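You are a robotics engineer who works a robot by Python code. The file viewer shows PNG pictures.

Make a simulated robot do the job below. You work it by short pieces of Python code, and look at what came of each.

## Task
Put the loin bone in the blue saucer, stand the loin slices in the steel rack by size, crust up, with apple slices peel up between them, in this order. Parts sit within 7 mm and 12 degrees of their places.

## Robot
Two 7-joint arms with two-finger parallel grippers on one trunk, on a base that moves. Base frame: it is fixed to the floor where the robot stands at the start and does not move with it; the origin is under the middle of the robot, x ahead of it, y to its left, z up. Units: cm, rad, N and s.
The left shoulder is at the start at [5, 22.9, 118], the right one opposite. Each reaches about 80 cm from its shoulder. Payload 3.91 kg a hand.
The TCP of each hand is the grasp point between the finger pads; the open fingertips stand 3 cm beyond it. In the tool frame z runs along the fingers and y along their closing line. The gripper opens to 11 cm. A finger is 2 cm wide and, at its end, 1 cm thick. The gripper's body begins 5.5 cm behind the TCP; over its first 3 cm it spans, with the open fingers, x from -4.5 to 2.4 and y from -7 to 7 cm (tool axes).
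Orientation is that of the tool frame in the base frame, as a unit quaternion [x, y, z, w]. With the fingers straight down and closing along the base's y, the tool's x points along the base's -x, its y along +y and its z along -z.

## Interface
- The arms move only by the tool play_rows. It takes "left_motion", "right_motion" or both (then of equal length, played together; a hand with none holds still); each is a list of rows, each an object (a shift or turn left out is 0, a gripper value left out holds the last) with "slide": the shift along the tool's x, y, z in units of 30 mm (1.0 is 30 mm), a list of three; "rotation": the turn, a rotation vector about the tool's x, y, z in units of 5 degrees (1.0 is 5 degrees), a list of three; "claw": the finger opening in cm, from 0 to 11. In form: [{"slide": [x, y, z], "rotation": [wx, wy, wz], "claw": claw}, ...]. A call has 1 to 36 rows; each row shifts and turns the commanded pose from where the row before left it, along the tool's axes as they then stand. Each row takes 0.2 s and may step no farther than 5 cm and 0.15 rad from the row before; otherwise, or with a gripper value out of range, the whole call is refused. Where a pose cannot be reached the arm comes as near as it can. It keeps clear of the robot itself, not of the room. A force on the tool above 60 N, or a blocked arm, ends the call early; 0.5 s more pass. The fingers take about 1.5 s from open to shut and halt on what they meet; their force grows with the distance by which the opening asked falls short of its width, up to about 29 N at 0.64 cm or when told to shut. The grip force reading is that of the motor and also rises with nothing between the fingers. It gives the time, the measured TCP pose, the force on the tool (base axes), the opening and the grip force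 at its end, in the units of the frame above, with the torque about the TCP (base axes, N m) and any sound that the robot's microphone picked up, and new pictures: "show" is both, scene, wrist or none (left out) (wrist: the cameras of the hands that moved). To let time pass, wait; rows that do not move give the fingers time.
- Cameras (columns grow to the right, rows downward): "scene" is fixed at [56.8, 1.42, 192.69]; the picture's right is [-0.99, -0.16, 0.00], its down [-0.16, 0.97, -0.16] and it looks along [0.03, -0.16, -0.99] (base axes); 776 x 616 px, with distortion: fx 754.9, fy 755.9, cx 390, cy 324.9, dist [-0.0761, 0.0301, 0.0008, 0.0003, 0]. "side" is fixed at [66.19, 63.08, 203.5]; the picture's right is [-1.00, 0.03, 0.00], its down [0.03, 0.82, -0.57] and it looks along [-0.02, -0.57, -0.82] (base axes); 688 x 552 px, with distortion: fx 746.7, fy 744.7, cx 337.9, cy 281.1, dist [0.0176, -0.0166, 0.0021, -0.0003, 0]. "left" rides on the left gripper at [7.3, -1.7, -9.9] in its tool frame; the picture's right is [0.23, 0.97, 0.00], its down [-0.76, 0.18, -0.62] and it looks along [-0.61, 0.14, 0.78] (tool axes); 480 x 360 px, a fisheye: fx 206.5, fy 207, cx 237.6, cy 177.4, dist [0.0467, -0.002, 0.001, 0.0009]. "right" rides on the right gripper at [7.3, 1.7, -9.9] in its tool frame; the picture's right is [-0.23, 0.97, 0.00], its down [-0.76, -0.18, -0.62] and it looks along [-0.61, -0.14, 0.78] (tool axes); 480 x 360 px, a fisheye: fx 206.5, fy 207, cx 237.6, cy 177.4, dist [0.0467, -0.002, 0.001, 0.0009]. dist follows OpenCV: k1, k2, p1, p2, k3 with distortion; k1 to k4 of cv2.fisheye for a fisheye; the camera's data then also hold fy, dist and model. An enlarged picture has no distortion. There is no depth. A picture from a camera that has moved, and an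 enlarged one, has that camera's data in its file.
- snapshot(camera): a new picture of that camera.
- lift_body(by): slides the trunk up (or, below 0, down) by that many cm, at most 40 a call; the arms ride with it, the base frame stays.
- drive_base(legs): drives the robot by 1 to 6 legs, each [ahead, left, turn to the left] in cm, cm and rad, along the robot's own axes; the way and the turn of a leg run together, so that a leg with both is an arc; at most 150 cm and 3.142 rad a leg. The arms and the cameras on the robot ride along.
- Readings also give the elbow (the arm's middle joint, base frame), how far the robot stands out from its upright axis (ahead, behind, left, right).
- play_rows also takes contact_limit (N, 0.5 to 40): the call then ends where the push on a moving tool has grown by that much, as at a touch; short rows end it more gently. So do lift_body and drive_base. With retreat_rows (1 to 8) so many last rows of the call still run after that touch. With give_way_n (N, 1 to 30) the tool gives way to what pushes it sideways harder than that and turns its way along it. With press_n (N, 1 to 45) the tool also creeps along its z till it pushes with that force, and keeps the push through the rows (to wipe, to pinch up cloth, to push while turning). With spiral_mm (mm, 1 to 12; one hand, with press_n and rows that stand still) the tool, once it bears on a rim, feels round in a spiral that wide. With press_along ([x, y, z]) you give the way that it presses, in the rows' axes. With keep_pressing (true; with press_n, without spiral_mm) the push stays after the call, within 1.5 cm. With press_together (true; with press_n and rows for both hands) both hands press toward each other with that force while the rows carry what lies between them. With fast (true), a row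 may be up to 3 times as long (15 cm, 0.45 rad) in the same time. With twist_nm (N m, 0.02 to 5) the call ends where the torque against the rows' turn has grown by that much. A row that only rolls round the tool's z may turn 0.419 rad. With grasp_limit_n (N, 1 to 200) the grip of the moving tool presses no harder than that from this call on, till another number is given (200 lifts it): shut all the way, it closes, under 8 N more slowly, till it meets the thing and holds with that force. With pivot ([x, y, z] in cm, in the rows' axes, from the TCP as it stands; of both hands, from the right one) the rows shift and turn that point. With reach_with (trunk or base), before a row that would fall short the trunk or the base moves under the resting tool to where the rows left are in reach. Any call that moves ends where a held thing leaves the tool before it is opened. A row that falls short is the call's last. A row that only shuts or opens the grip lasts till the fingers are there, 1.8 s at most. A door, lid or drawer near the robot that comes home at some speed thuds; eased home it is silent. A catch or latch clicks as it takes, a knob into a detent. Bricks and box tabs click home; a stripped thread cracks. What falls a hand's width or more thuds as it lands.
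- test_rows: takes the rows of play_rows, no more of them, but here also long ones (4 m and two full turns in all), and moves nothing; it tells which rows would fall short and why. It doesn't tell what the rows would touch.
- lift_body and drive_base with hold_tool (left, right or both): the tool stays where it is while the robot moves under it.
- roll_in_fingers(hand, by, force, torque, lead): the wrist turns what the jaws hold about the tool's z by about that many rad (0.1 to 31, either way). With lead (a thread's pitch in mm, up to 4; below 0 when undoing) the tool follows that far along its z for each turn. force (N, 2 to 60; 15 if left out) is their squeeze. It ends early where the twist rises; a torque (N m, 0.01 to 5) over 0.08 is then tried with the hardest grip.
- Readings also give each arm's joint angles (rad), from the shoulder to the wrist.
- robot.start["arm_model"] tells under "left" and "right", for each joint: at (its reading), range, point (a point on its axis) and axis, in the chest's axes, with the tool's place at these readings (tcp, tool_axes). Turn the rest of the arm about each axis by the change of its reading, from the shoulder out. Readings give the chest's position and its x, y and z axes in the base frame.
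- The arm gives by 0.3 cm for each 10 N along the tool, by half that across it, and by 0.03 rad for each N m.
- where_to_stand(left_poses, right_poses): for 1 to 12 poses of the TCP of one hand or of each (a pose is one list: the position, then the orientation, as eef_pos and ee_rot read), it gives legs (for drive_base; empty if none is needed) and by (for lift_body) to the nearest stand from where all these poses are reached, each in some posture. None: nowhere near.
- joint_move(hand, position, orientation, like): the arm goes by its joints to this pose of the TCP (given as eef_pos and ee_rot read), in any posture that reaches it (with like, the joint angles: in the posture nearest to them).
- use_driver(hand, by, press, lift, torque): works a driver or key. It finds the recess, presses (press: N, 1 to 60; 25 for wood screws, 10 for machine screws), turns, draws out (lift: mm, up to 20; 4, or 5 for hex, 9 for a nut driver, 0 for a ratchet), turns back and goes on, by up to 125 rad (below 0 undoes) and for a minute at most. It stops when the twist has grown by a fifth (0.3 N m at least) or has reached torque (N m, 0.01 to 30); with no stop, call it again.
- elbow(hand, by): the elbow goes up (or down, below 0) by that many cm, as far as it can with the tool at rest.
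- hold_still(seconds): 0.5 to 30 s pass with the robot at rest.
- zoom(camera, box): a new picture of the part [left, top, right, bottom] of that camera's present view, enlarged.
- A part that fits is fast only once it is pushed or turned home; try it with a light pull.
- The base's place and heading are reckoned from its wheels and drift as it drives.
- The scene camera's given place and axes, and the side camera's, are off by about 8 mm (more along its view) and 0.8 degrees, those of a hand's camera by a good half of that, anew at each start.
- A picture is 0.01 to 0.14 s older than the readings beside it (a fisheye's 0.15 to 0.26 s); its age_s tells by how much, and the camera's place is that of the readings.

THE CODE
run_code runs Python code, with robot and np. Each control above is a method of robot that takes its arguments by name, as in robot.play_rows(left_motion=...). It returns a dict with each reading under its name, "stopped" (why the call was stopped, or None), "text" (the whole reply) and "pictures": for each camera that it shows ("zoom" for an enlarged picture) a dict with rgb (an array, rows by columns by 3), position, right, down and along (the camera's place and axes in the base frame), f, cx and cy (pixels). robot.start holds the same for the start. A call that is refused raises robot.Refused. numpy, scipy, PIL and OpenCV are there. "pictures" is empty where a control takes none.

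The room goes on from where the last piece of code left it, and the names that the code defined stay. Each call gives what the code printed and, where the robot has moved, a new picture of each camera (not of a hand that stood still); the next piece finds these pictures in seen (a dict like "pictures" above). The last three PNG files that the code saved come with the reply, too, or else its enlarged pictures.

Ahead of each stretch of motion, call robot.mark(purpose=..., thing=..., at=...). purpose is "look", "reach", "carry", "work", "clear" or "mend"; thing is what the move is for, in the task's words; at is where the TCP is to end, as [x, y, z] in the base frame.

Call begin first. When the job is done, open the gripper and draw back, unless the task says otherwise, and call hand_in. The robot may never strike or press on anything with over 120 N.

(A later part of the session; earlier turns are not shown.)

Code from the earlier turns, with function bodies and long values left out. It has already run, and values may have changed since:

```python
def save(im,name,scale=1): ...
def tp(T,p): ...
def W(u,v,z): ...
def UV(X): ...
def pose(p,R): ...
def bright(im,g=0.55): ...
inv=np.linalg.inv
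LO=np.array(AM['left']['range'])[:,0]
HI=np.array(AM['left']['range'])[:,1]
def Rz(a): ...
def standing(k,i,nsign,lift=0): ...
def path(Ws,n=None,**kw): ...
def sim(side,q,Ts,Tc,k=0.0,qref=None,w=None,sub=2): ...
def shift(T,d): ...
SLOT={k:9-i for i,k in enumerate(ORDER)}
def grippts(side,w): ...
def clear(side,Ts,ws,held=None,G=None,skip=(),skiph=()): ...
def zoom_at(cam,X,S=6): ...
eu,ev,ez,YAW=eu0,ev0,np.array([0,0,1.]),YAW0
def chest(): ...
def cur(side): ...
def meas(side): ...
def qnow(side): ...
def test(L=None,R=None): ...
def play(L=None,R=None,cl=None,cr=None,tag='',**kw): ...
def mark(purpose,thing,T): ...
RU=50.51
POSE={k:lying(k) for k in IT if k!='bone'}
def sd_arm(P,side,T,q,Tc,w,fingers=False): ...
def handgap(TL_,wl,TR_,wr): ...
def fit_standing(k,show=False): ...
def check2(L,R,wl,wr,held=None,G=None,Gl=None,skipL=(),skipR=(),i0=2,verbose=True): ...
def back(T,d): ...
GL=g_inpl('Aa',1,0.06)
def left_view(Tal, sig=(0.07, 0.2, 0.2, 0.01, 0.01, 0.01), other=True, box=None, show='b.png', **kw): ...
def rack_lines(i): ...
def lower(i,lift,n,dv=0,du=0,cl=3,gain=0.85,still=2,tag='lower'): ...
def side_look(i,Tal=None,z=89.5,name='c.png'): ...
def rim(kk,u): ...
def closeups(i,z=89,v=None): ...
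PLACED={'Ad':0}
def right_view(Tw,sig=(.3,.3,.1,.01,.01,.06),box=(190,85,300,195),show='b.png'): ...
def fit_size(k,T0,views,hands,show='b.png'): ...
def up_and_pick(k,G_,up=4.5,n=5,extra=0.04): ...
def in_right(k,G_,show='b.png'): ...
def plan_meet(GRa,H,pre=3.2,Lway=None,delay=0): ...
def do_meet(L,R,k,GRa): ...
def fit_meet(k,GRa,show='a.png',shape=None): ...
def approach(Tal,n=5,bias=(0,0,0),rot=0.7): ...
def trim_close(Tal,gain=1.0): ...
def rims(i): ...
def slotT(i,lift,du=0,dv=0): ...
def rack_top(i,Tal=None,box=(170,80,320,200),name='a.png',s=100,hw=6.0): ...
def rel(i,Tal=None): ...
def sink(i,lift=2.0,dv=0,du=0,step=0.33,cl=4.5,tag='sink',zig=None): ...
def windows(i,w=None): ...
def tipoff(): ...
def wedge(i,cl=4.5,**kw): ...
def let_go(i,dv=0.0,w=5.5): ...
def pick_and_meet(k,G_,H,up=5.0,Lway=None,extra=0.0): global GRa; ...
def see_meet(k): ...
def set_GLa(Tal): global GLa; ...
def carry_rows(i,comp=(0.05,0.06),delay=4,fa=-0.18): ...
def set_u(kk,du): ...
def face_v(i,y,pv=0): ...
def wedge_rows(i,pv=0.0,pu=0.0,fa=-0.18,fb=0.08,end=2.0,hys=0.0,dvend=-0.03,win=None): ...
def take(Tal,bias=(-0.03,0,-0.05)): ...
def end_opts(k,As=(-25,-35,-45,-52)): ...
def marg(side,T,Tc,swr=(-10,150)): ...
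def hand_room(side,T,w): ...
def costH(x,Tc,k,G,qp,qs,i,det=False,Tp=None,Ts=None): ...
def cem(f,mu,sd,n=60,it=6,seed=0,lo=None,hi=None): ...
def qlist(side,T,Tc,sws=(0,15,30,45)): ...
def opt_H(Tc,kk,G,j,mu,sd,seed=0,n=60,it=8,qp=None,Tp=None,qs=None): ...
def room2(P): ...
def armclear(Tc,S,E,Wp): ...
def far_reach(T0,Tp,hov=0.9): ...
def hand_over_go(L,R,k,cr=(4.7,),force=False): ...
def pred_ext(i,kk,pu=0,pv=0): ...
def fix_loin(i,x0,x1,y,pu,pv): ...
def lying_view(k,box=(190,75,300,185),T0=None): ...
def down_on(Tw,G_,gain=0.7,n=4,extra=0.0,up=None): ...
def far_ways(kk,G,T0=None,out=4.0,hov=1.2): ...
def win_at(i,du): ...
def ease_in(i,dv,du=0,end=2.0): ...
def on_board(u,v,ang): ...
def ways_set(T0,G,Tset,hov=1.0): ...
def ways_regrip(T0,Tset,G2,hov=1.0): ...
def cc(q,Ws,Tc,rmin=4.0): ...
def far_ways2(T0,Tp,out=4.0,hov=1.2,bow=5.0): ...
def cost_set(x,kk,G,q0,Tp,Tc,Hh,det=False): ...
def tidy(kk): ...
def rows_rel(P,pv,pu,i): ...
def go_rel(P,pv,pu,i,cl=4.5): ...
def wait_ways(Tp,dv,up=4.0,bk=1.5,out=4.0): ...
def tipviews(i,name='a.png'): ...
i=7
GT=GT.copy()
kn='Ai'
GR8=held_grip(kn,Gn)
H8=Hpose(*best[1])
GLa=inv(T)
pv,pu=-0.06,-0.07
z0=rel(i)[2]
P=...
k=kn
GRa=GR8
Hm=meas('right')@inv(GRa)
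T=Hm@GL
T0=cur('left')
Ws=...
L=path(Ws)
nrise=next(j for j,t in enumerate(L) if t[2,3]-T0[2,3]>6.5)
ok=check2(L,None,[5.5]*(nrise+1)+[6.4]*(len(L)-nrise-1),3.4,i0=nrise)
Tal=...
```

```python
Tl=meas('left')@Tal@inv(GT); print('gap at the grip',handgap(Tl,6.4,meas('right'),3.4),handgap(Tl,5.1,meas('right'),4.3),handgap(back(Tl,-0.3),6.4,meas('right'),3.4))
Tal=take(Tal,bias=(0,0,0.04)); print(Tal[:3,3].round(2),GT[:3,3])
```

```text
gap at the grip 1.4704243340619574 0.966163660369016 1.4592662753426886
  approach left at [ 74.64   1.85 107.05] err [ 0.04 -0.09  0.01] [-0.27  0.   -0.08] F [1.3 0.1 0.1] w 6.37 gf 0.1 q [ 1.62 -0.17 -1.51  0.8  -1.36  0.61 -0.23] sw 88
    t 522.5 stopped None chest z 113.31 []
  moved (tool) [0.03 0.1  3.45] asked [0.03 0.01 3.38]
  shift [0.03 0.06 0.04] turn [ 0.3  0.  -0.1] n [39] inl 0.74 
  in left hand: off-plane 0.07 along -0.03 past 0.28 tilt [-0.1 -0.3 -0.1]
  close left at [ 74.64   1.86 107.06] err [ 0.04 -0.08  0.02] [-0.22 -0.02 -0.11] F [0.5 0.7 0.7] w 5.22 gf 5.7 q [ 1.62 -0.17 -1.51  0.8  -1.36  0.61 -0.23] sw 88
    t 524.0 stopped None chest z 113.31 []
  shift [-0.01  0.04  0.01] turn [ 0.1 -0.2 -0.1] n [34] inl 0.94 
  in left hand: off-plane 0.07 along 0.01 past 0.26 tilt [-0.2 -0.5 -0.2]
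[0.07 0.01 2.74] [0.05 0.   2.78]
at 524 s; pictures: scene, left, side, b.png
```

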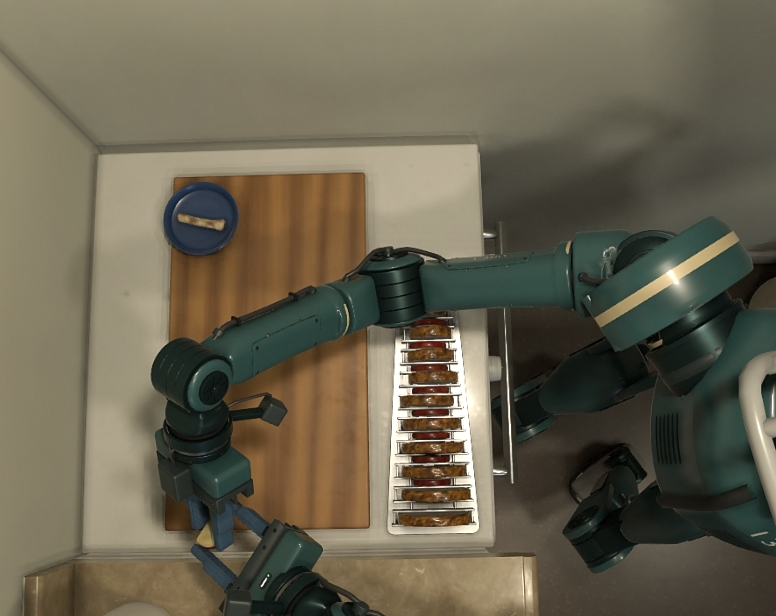

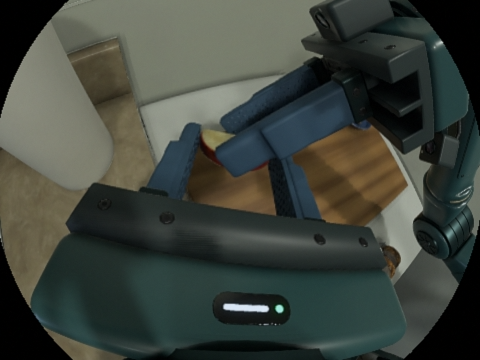

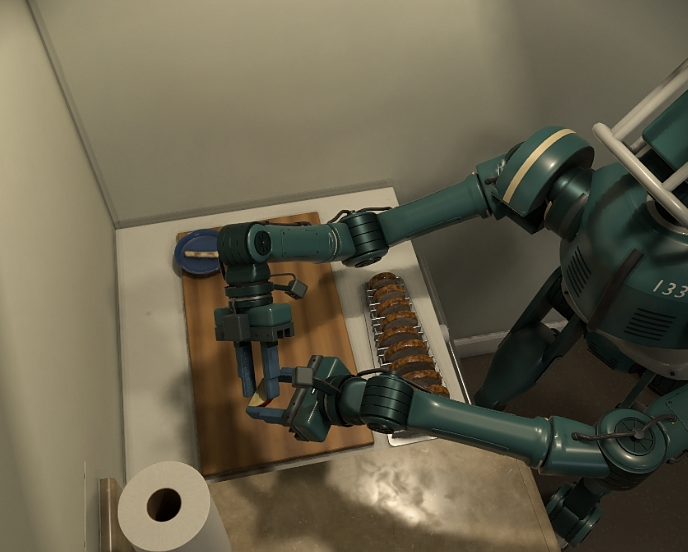

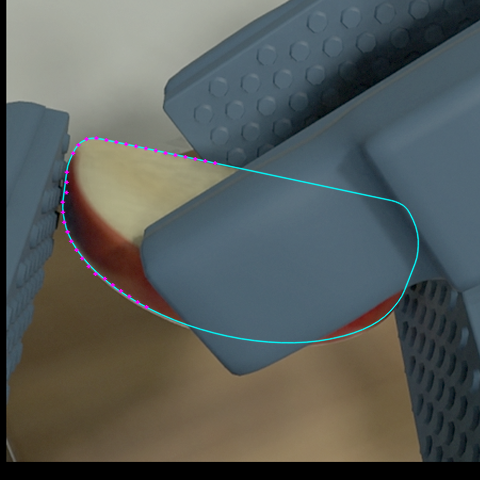

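```python
set_GLa(Tal); i=8; Tc=chest(); T0=cur('right')
cands=[]
for du,dv,dz in ((0,-12,8),(-3,-14,10),(0,-18,10),(-4,-18,12),(0,-14,14),(2,-20,12)):
    for yaw in (0,-20):
        Te=pose(T0[:3,3]+eu*du+ev*dv+ez*dz,Rz(np.radians(yaw))@T0[:3,:3])
        R=path([T0,(back(T0,2),0.7),back(T0,4.5),Te]); o=sim('right',qnow('right'),R,Tc); Q=np.array([a[0] for a in o])
        print(du,dv,dz,yaw,len(R),'err %.1f'%max(a[1][0] for a in o),'room min %.1f end %.1f'%(min(a[3] for a in o),o[-1][3]),'elbow',UV(o[-1][2]).round(0),'lim %.2f'%np.minimum(Q-LO,HI-Q).min())
for kk in ('Ld','Li','Lc'): Tf=fit_standing(kk)
save(np.zeros((8,8,3),np.uint8),'a.png')
```

```text
0 -12 8 0 7 err 0.0 room min 4.2 end 9.3 elbow [ 56. -33. 106.] lim 0.13
0 -12 8 -20 7 err 0.0 room min 4.2 end 7.8 elbow [ 55. -34. 104.] lim 0.25
-3 -14 10 0 8 err 0.0 room min 4.2 end 9.6 elbow [ 56. -34. 106.] lim 0.07
-3 -14 10 -20 8 err 0.0 room min 4.2 end 8.8 elbow [ 55. -36. 104.] lim 0.18
0 -18 10 0 9 err 0.0 room min 4.2 end 11.4 elbow [ 56. -36. 108.] lim 0.04
0 -18 10 -20 9 err 0.0 room min 4.2 end 9.8 elbow [ 55. -37. 105.] lim 0.18
-4 -18 12 0 10 err 0.0 room min 4.1 end 10.0 elbow [ 55. -37. 107.] lim 0.02
-4 -18 12 -20 10 err 0.0 room min 4.1 end 9.2 elbow [ 54. -38. 105.] lim 0.11
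0 -14 14 0 9 err 0.0 room min 4.1 end 13.9 elbow [ 57. -32. 111.] lim 0.03
0 -14 14 -20 9 err 0.0 room min 4.1 end 12.0 elbow [ 56. -34. 108.] lim 0.15
2 -20 12 0 10 err 0.0 room min 4.1 end 11.2 elbow [ 56. -36. 111.] lim 0.02
2 -20 12 -20 10 err 0.0 room min 4.1 end 10.0 elbow [ 55. -37. 108.] lim 0.15
Ld 60 63   centre off [-0.14  0.08 -0.  ] tilt [-0.  -0.4  0.2] bottom off u,v [-0.12  0.08] above dividers -2.33
Li 61 68   centre off [-0.33 -0.05  0.02] tilt [-0.  -0.7 -0. ] bottom off u,v [-0.29 -0.05] above dividers -2.31
Lc 46 48   centre off [ 0.03 -0.02 -0.12] tilt [-0.  -0.2 -0.2] bottom off u,v [ 0.05 -0.02] above dividers -2.45
at 524 s; pictures: a.png
```

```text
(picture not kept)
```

```python
for kk,(du,dv) in dict(Ld=(-0.13,0.08),Li=(-0.32,-0.05),Lc=(0.03,-0.02)).items(): POSE[kk]=shift(standing(kk,SLOT[kk],-1),eu*du+ev*dv)
Te=pose(T0[:3,3]-ev*13+ez*11,Rz(np.radians(-22))@T0[:3,:3])
R=path([T0,(back(T0,2),0.7),back(T0,4.5),Te],n=11); L=carry_rows(i,comp=(-0.05,0.0),delay=5,fa=-0.2); print(windows(i,2.53))
n=max(len(L),len(R)); Rp=R+[R[-1]]*(n-len(R)); o=sim('right',qnow('right'),Rp,Tc)
g=[round(float(sd_arm(tp(t,grippts('left',5.1)),'right',rr,a[0],Tc,4.4).min()),1) for t,rr,a in zip(L,Rp,o)]; print(g)
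if min(g)>2:
    r=hand_over_go(L,R,k,cr=(6.0,))
    if r is not None:
        Tal=left_view(inv(GLa)); print(Tal[:3,3].round(2),inv(GLa)[:3,3].round(2))
        rack_top(i); closeups(i,91.3)
```

```text
(np.float64(0.42), np.float64(-0.35), np.float64(7.07), np.float64(7.57))
[2.8, 3.2, 4.5, 6.4, 8.7, 11.1, 13.3, 14.5, 14.9, 14.9, 14.8, 15.1, 15.0, 15.2, 15.6, 15.7, 16.4, 17.3, 17.1, 17.0, 17.0]
   left n 23 step [2.35 0.13] err 0.0 lim j2 0.24 room 16.5 dq 0.09 sw 108 [ 1.81 -0.11 -1.75  1.44 -1.31  1.4  -0.6 ] [('held/Li', 0.45, 22), ('held/Lc', 0.59, 22), ('Lc', 0.74, 22)]
   right n 11 step [2.67 0.08] err 0.0 lim j6 0.21 room 4.1 dq 0.07 sw 23 [ 1.16  0.77 -0.09  1.52  1.23 -1.8   0.46] [('room', 13.44, 2), ('board', 19.4, 2), ('Lg', 24.39, 2)]
   hands [15.7 16.4 17.2 17.  17.  17.  17.  17. ] min 0.9 arms 3.3 every row is in reach
  right open right at [ 76.38  -0.78 108.38] err [ 0.18 -0.43  0.14] [0.12 0.2  0.32] F [ 0.3  0.9 -0.3] w 4.26 gf 0.1 q [ 1.06  0.54 -0.22  1.32  1.27 -1.65  0.08] sw 26
    t 525.0 stopped None chest z 113.31 []
  carry left at [50.25  0.23 96.43] err [0.09 0.02 0.11] [-0.19 -0.16  0.16] F [-1.1 -0.5  0.6] w 5.07 gf 5.6 q [ 1.82 -0.11 -1.76  1.44 -1.3   1.4  -0.6 ] sw 108
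  carry right at [ 76.44 -13.7  119.35] err [ 0.24 -0.36  0.11] [0.27 0.03 0.53] F [-0.6 -0.7  0.1] w 5.95 gf 0.1 q [ 1.18  0.82 -0.15  1.5   1.3  -1.76  0.45] sw 27
    t 529.6 stopped None chest z 113.2 []
  shift [-0.02 -0.05  0.01] turn [-0.3  1.5  0.7] n [78] inl 0.76 
  in left hand: off-plane 0.04 along -0.05 past 0.18 tilt [0.7 1.5 0.3]
[ 0.04 -0.05  2.82] [0.03 0.   2.8 ]
  rel (du,dv,lift) [-0.3  -0.22  7.62] tilt [-0.2 -0.2  0.2]
at 530 s; pictures: scene, right, left, side, b.png, a.png, c.png
```

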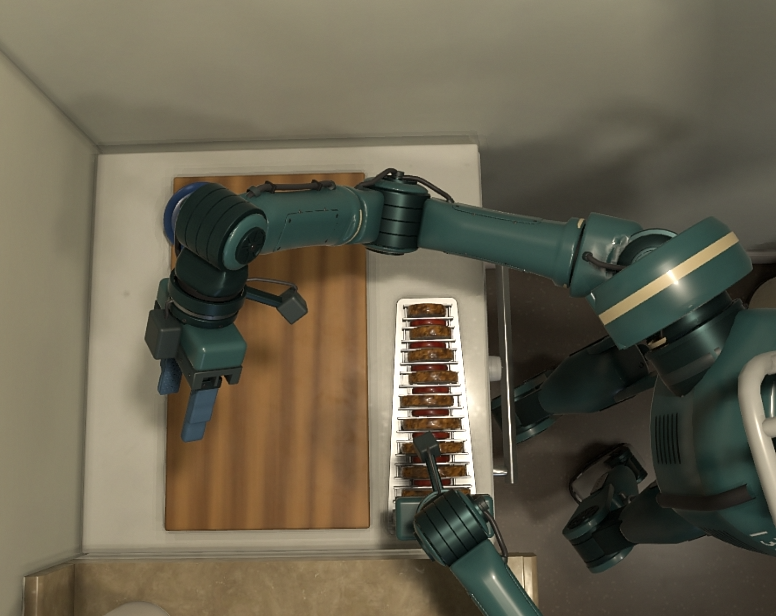

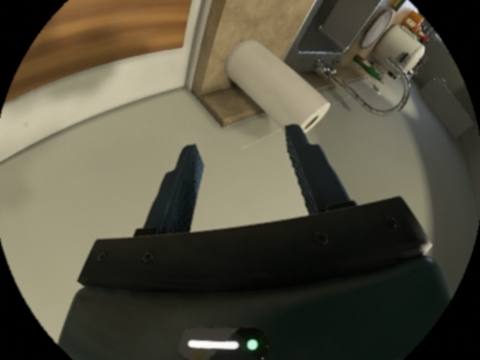

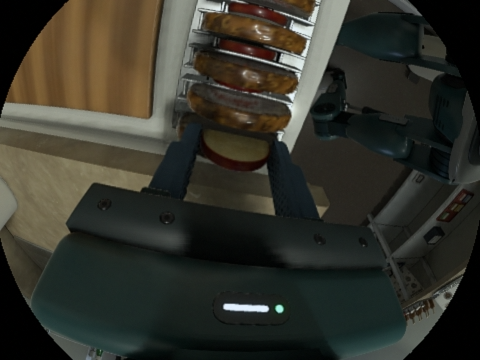

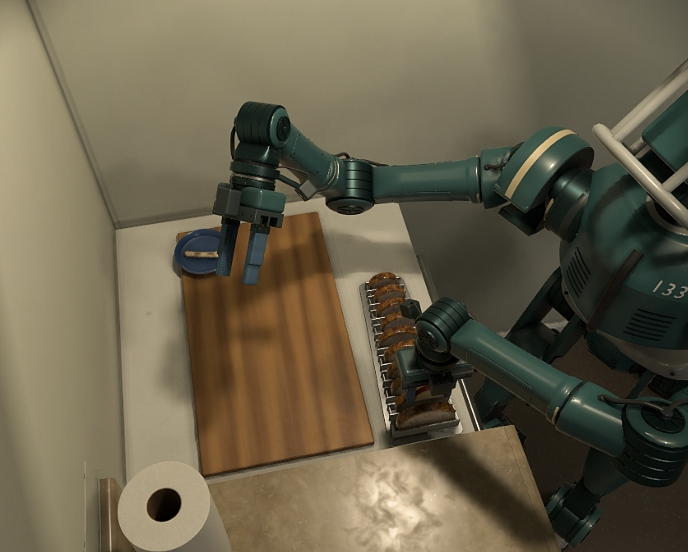

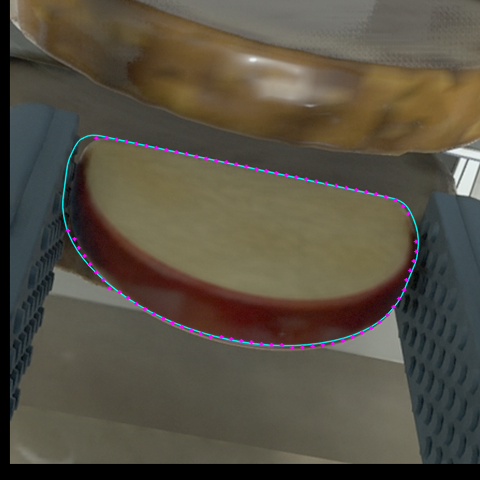

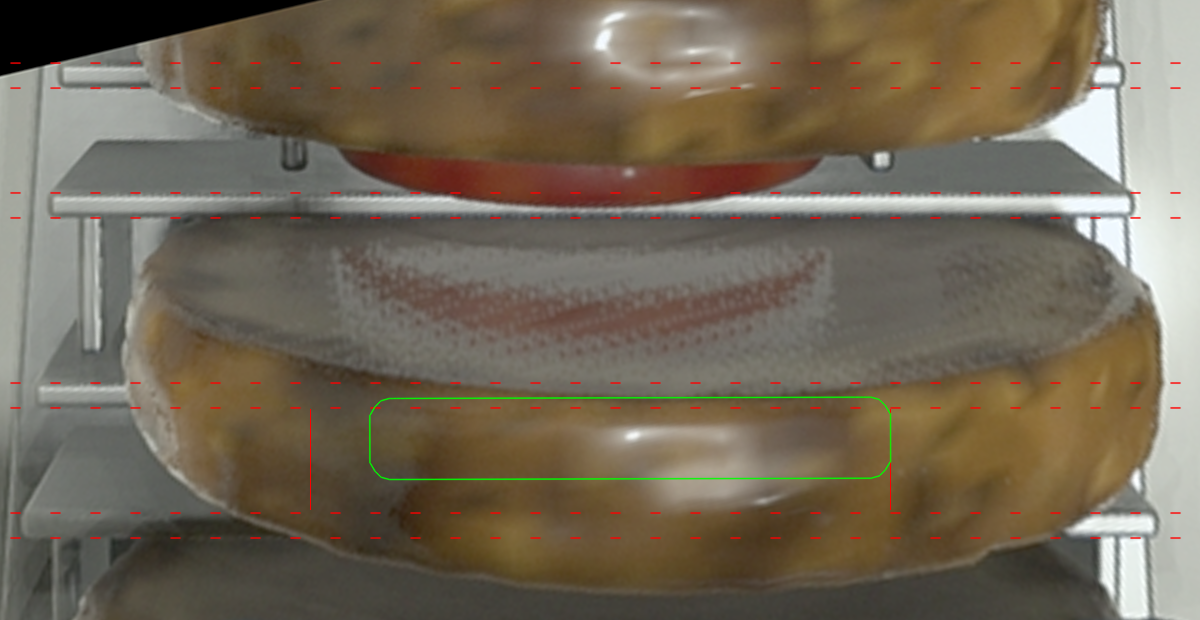

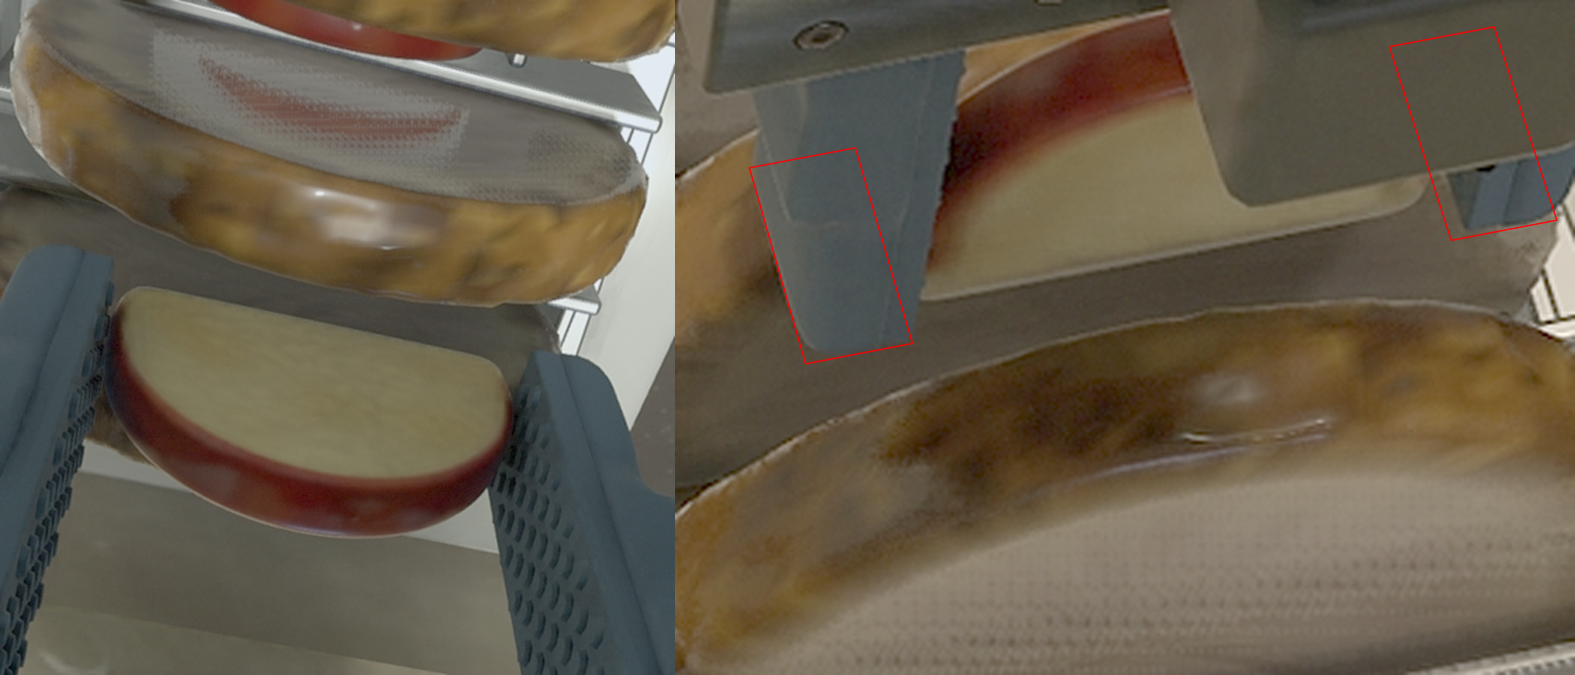

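```python
pv,pu=-0.01,0.08
fix_loin(i,123,1163,592,pu,pv); print('face_v',face_v(i,592,pv))
print(windows(i)); print([np.round(win_at(i,d),2).tolist() for d in (-0.45,-0.35,-0.25,-0.15,0)]); print(rel(i),tipoff(),-inv(GLa)[0,3])
print([(b,a[0]) for a,b in clear('left',[slotT(8,1.95)],5.5,skip=('Li','Lc','Ai'))[:4]])
```

```text
Li pred (123, 1158, 599) now du -0.34 dv -0.11 face -1.01
face_v -1.0538974992250771
(np.float64(0.43), np.float64(-0.35), np.float64(7.05), np.float64(7.57))
[[0.0, -0.45, 7.11, 7.61], [0.0, -0.35, 7.05, 7.57], [0.0, -0.25, 7.1, 7.53], [0.0, -0.15, 7.15, 7.48], [0.0, 0.0, 7.22, 7.41]]
[-0.296 -0.222  7.616] 0.5598834689050143 -0.03092884739437806
[('rack', 0.3), ('Ah', 2.05), ('room', 3.06), ('Ld', 3.17)]
at 530 s; pictures: none, as the robot has not moved
```

```python
P=[(-0.3,-0.21,7.3),(-0.28,-0.21,6.95),(-0.28,-0.21,6.65),(-0.28,-0.21,6.45),(-0.28,-0.21,6.45),(-0.28,-0.02,6.45),(-0.28,0.14,6.46),(-0.28,0.14,6.46),(-0.28,0.11,6.27),(-0.26,0.09,6.03),(-0.23,0.07,5.78),(-0.18,0.03,5.45),(-0.12,0.01,5.05),(-0.08,0.0,4.6),(-0.05,0.0,4.15),(-0.05,0.0,3.7),(-0.05,0.0,3.3),(-0.05,0.0,2.9),(-0.05,0.0,2.55),(-0.05,0.0,2.25),(-0.05,0.0,2.0)]
r=go_rel(P,pv,pu,i,cl=4.0)
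```

```text
wedge left at [50.57  0.31 90.79] err [ 0.08 -0.09  0.08] [-0.15 -0.04  0.1 ] F [1.3 0.2 0.3] w 5.07 gf 5.9 q [ 1.72 -0.13 -1.84  1.41 -1.37  1.31 -0.6 ] sw 108
    t 534.4 stopped None chest z 113.2 []
  F [1.3 0.2 0.3]
  rel (du,dv,lift) [ 0.01 -0.14  1.98] tilt [-0.1 -0.   0.1]
at 534 s; pictures: scene, left, side, a.png, c.png
```

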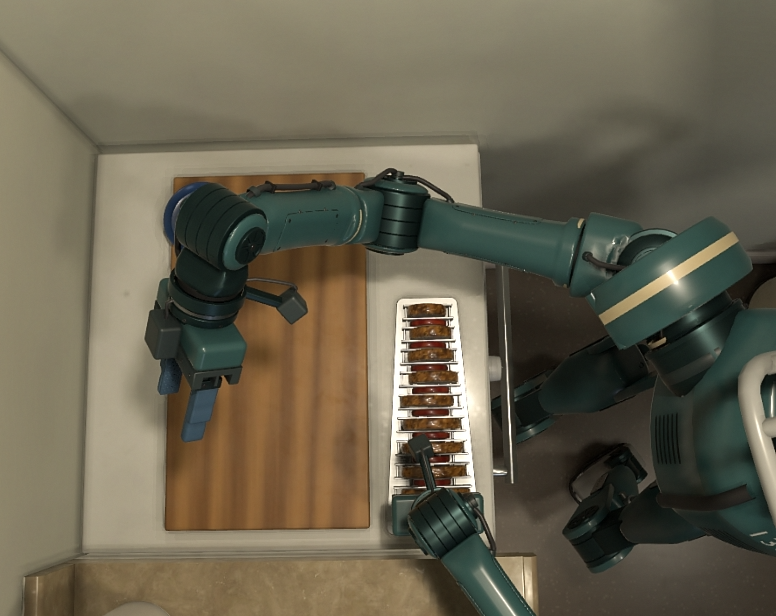

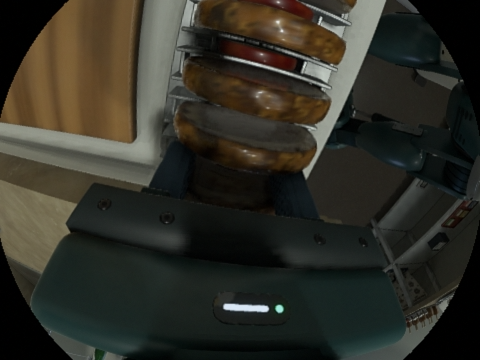

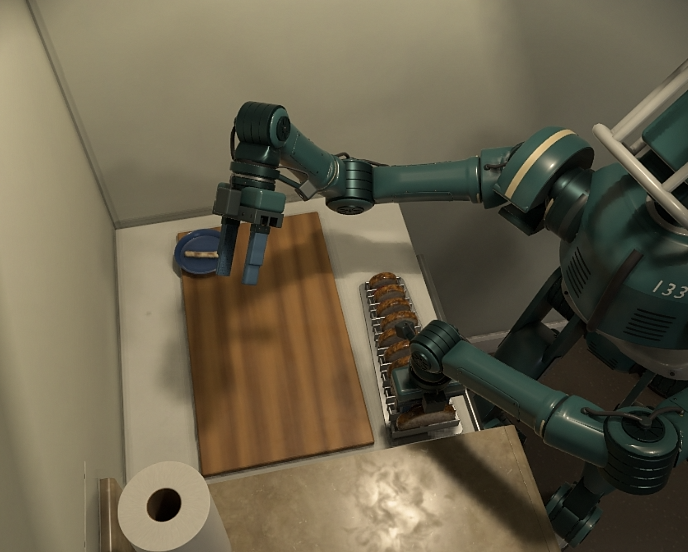

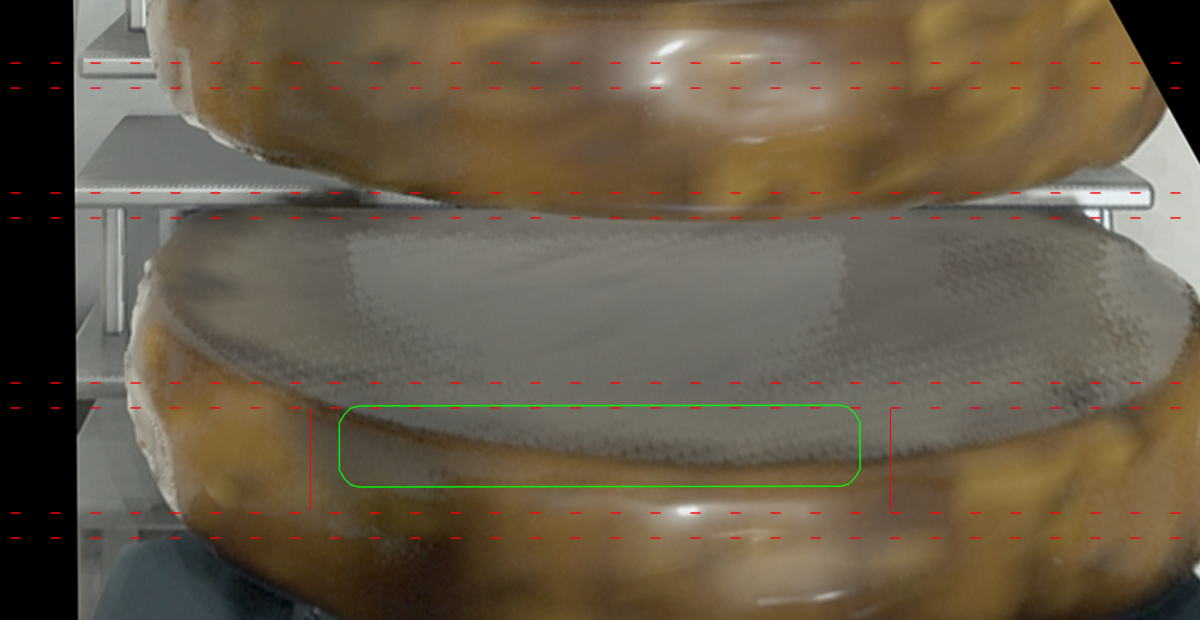

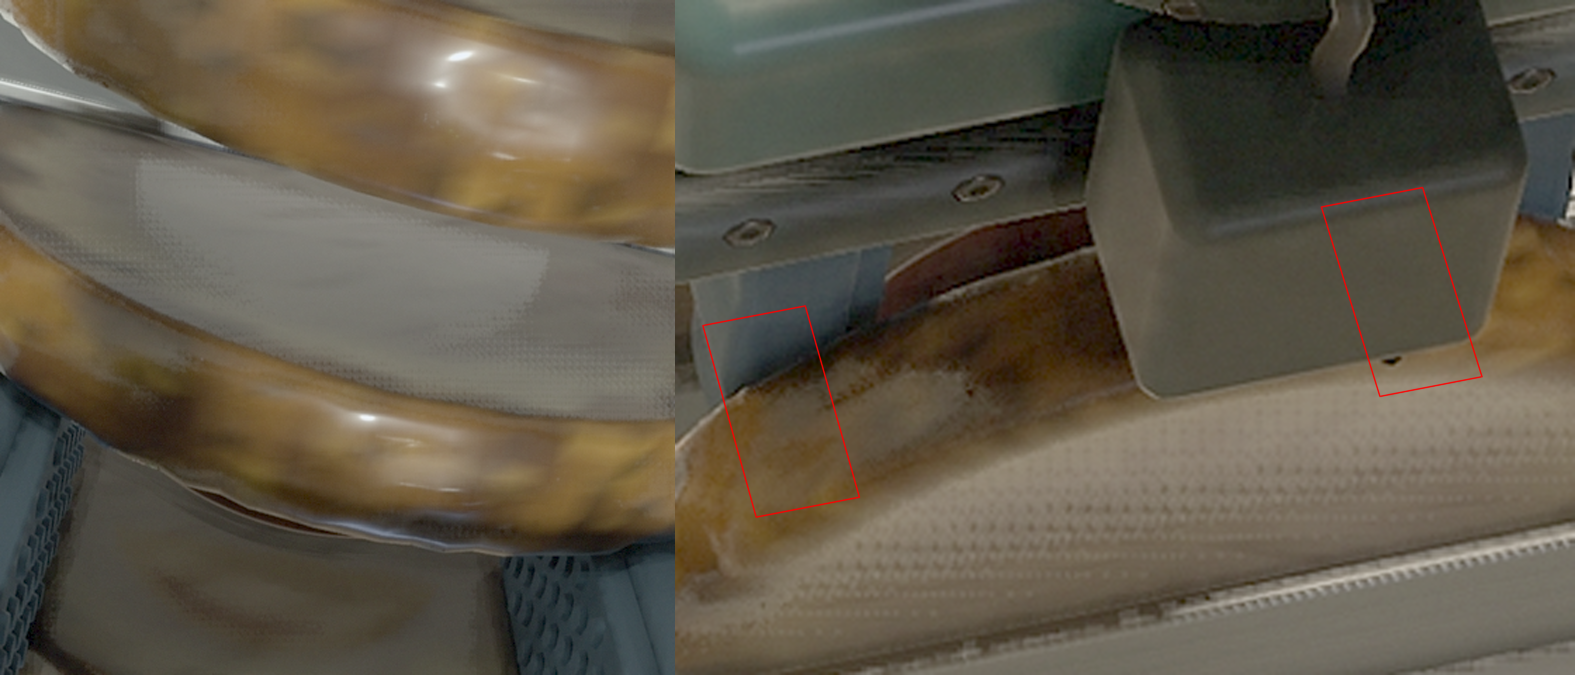

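```python
r=let_go(i,0.0)
POSE[k]=standing(k,i,-1); PLACED[k]=i; T0=cur('left'); Tc=chest()
for du,dv,dz in ((0,14,20),(3,16,20),(-3,16,20),(6,14,18)):
    Te=shift(T0,eu*du+ev*dv+ez*dz)
    L=path([T0,(shift(T0,ez*2.0),0.45),(shift(T0,ez*4.5),0.6),(shift(T0,ez*7.5),0.8),shift(T0,ez*11+ev*0.5),Te]); o=sim('left',qnow('left'),L,Tc); Q=np.array([a[0] for a in o])
    print(du,dv,dz,len(L),'err %.1f'%max(a[1][0] for a in o),'room %.1f'%min(a[3] for a in o),'self %.1f'%min(a[4] for a in o),'elbow',UV(o[-1][2]).round(0),'lim %.2f'%np.minimum(Q-LO,HI-Q).min(),test(L=L),[(b,a[0]) for a,b in clear('left',L[5:],5.5)[:2]])
```

```text
open left at [50.57  0.37 90.8 ] err [ 0.09 -0.02  0.09] [-0.15 -0.05  0.09] F [-0.2 -0.1 -0.5] w 5.46 gf 0.0 q [ 1.72 -0.13 -1.84  1.41 -1.37  1.31 -0.6 ] sw 108
    t 535.6 stopped None chest z 113.2 []
  rel (du,dv,lift) [ 0.02 -0.08  1.99] tilt [-0.2 -0.   0.1]
0 14 20 12 err 0.0 room 11.5 self 16.6 elbow [ 26.  31. 125.] lim 0.28 every row is in reach [('Lc', 5.68), ('Li', 6.08)]
3 16 20 13 err 0.0 room 11.5 self 16.6 elbow [ 27.  30. 125.] lim 0.28 every row is in reach [('Lc', 5.0), ('Li', 5.32)]
-3 16 20 13 err 0.0 room 11.5 self 16.6 elbow [ 23.  34. 126.] lim 0.28 every row is in reach [('Lc', 4.98), ('Li', 5.37)]
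6 14 18 12 err 0.0 room 11.5 self 16.6 elbow [ 29.  27. 124.] lim 0.28 every row is in reach [('Lc', 5.48), ('Li', 5.88)]
at 536 s; pictures: scene, left, side, c.png, a.png
```

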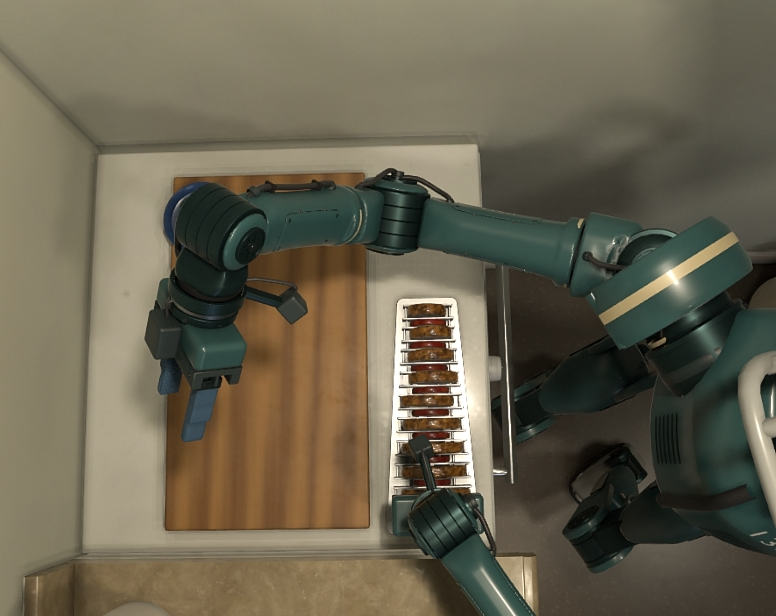

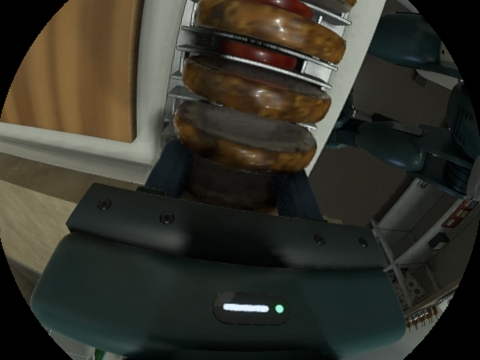

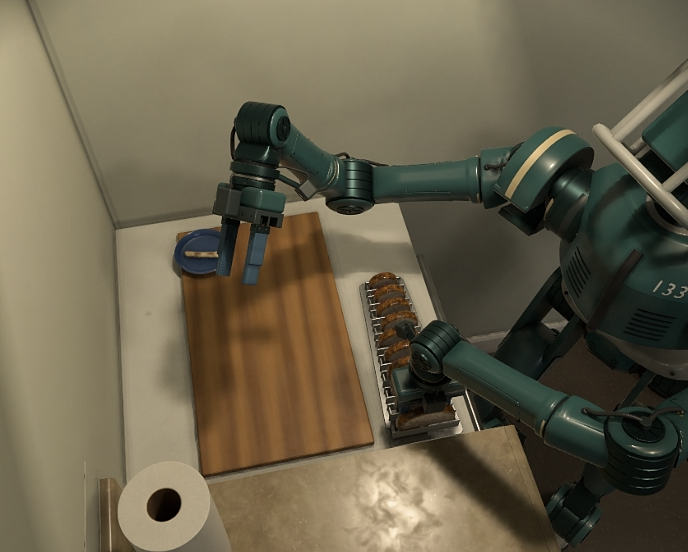

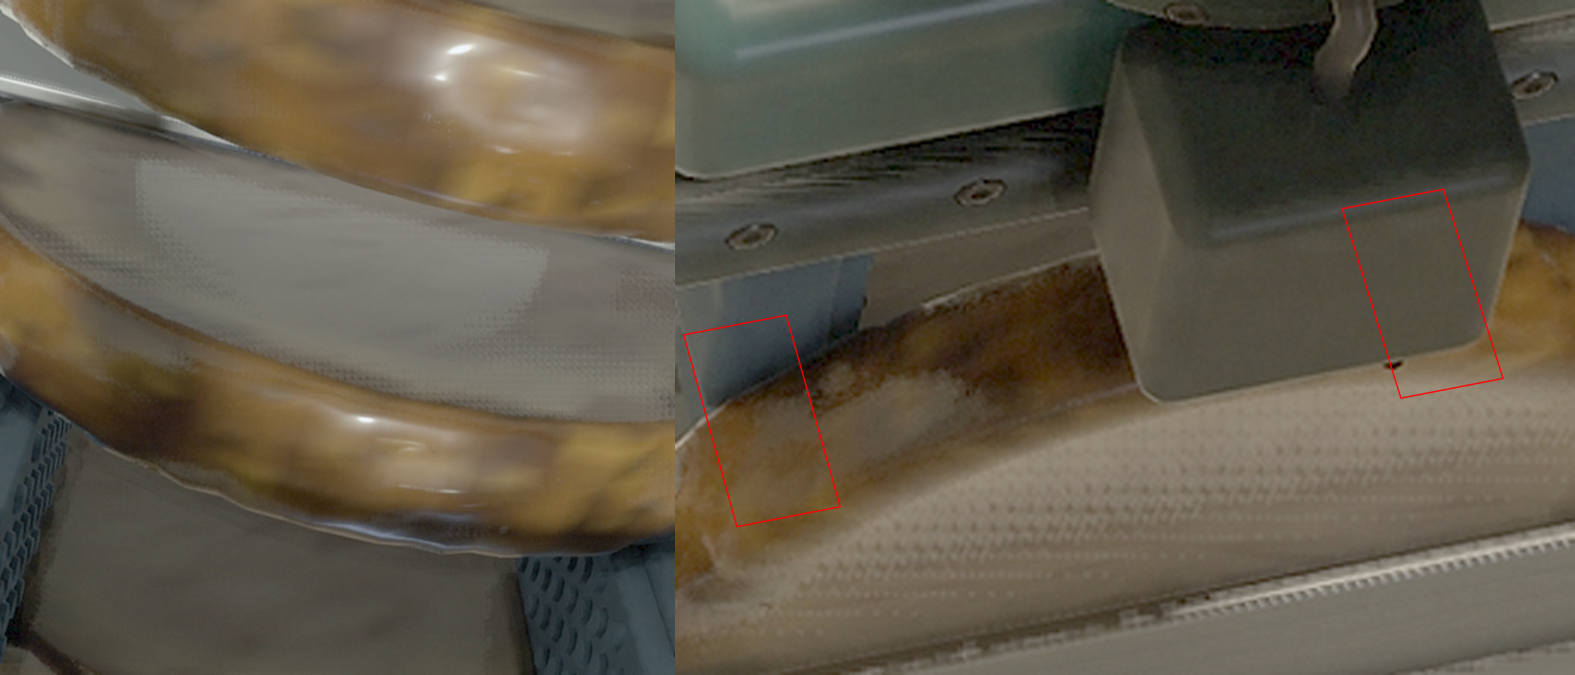

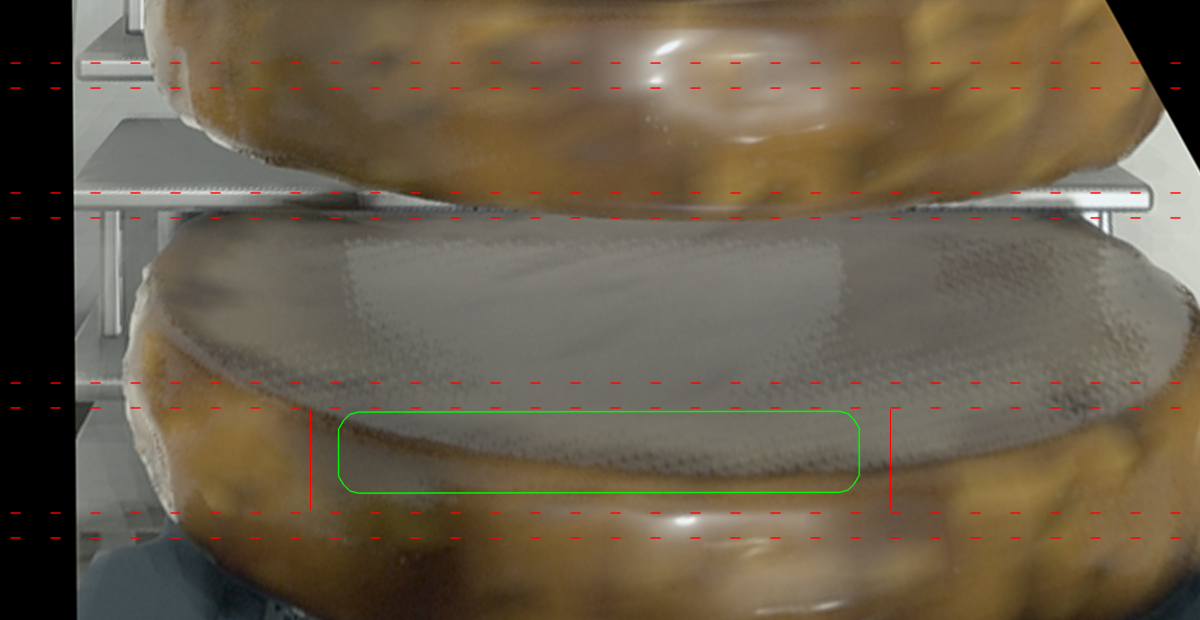

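```python
Te=shift(T0,-eu*5+ev*15+ez*19)
L=path([T0,(shift(T0,ez*2.0),0.45),(shift(T0,ez*4.5),0.6),(shift(T0,ez*7.5),0.8),shift(T0,ez*11+ev*0.5),Te]); print([UV(t[:3,3]).round(2).tolist() for t in L[:7]])
if check2(L,None,5.5,6.0,i0=5):
    mark('clear','apple slice',L[-1]); r=play(L=L+[L[-1]],cl=[None]*7+[6.5],tag='clear')
ims=[bright(zoom_at('scene',W(RU,v,88),4)['rgb'],0.6) for v in (-20,-5)]
save(np.hstack(ims),'a.png')
ims=[bright(zoom_at('side',W(RU,v,88),4)['rgb'],0.6) for v in (-20,-5)]; h=min(a.shape[0] for a in ims)
save(np.hstack([a[:h] for a in ims]),'b.png')
save(bright(zoom_at('side',W(83.4,-41.4,87),6)['rgb'],0.6),'c.png')
```

```text
[[50.49, 0.39, 90.82], [50.49, 0.39, 91.49], [50.49, 0.39, 92.95], [50.49, 0.4, 94.99], [50.48, 0.49, 97.56], [50.32, 1.17, 100.37], [49.74, 3.03, 102.66]]
   left n 13 step [3.44 0.  ] err 0.0 lim j2 0.28 room 11.5 dq 0.09 sw 103 [ 2.01  0.35 -1.62  1.62 -1.15  1.65 -0.82] [('Lc', 4.7, 5), ('Li', 5.09, 5), ('Ld', 6.61, 5)]
   hands [16.7 17.4 19.5 22.1 24.9 27.3 28.4 28.6] min 16.7 arms 18.1 every row is in reach
  clear left at [ 45.45  15.43 109.57] err [-0.04  0.03 -0.13] [-0.2  -0.1   0.09] F [0.4 0.1 0.2] w 6.46 gf 0.0 q [ 2.01  0.35 -1.61  1.62 -1.16  1.66 -0.82] sw 103
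    t 538.7 stopped None chest z 112.98 []
at 539 s; pictures: scene, left, side, a.png, b.png, c.png
```

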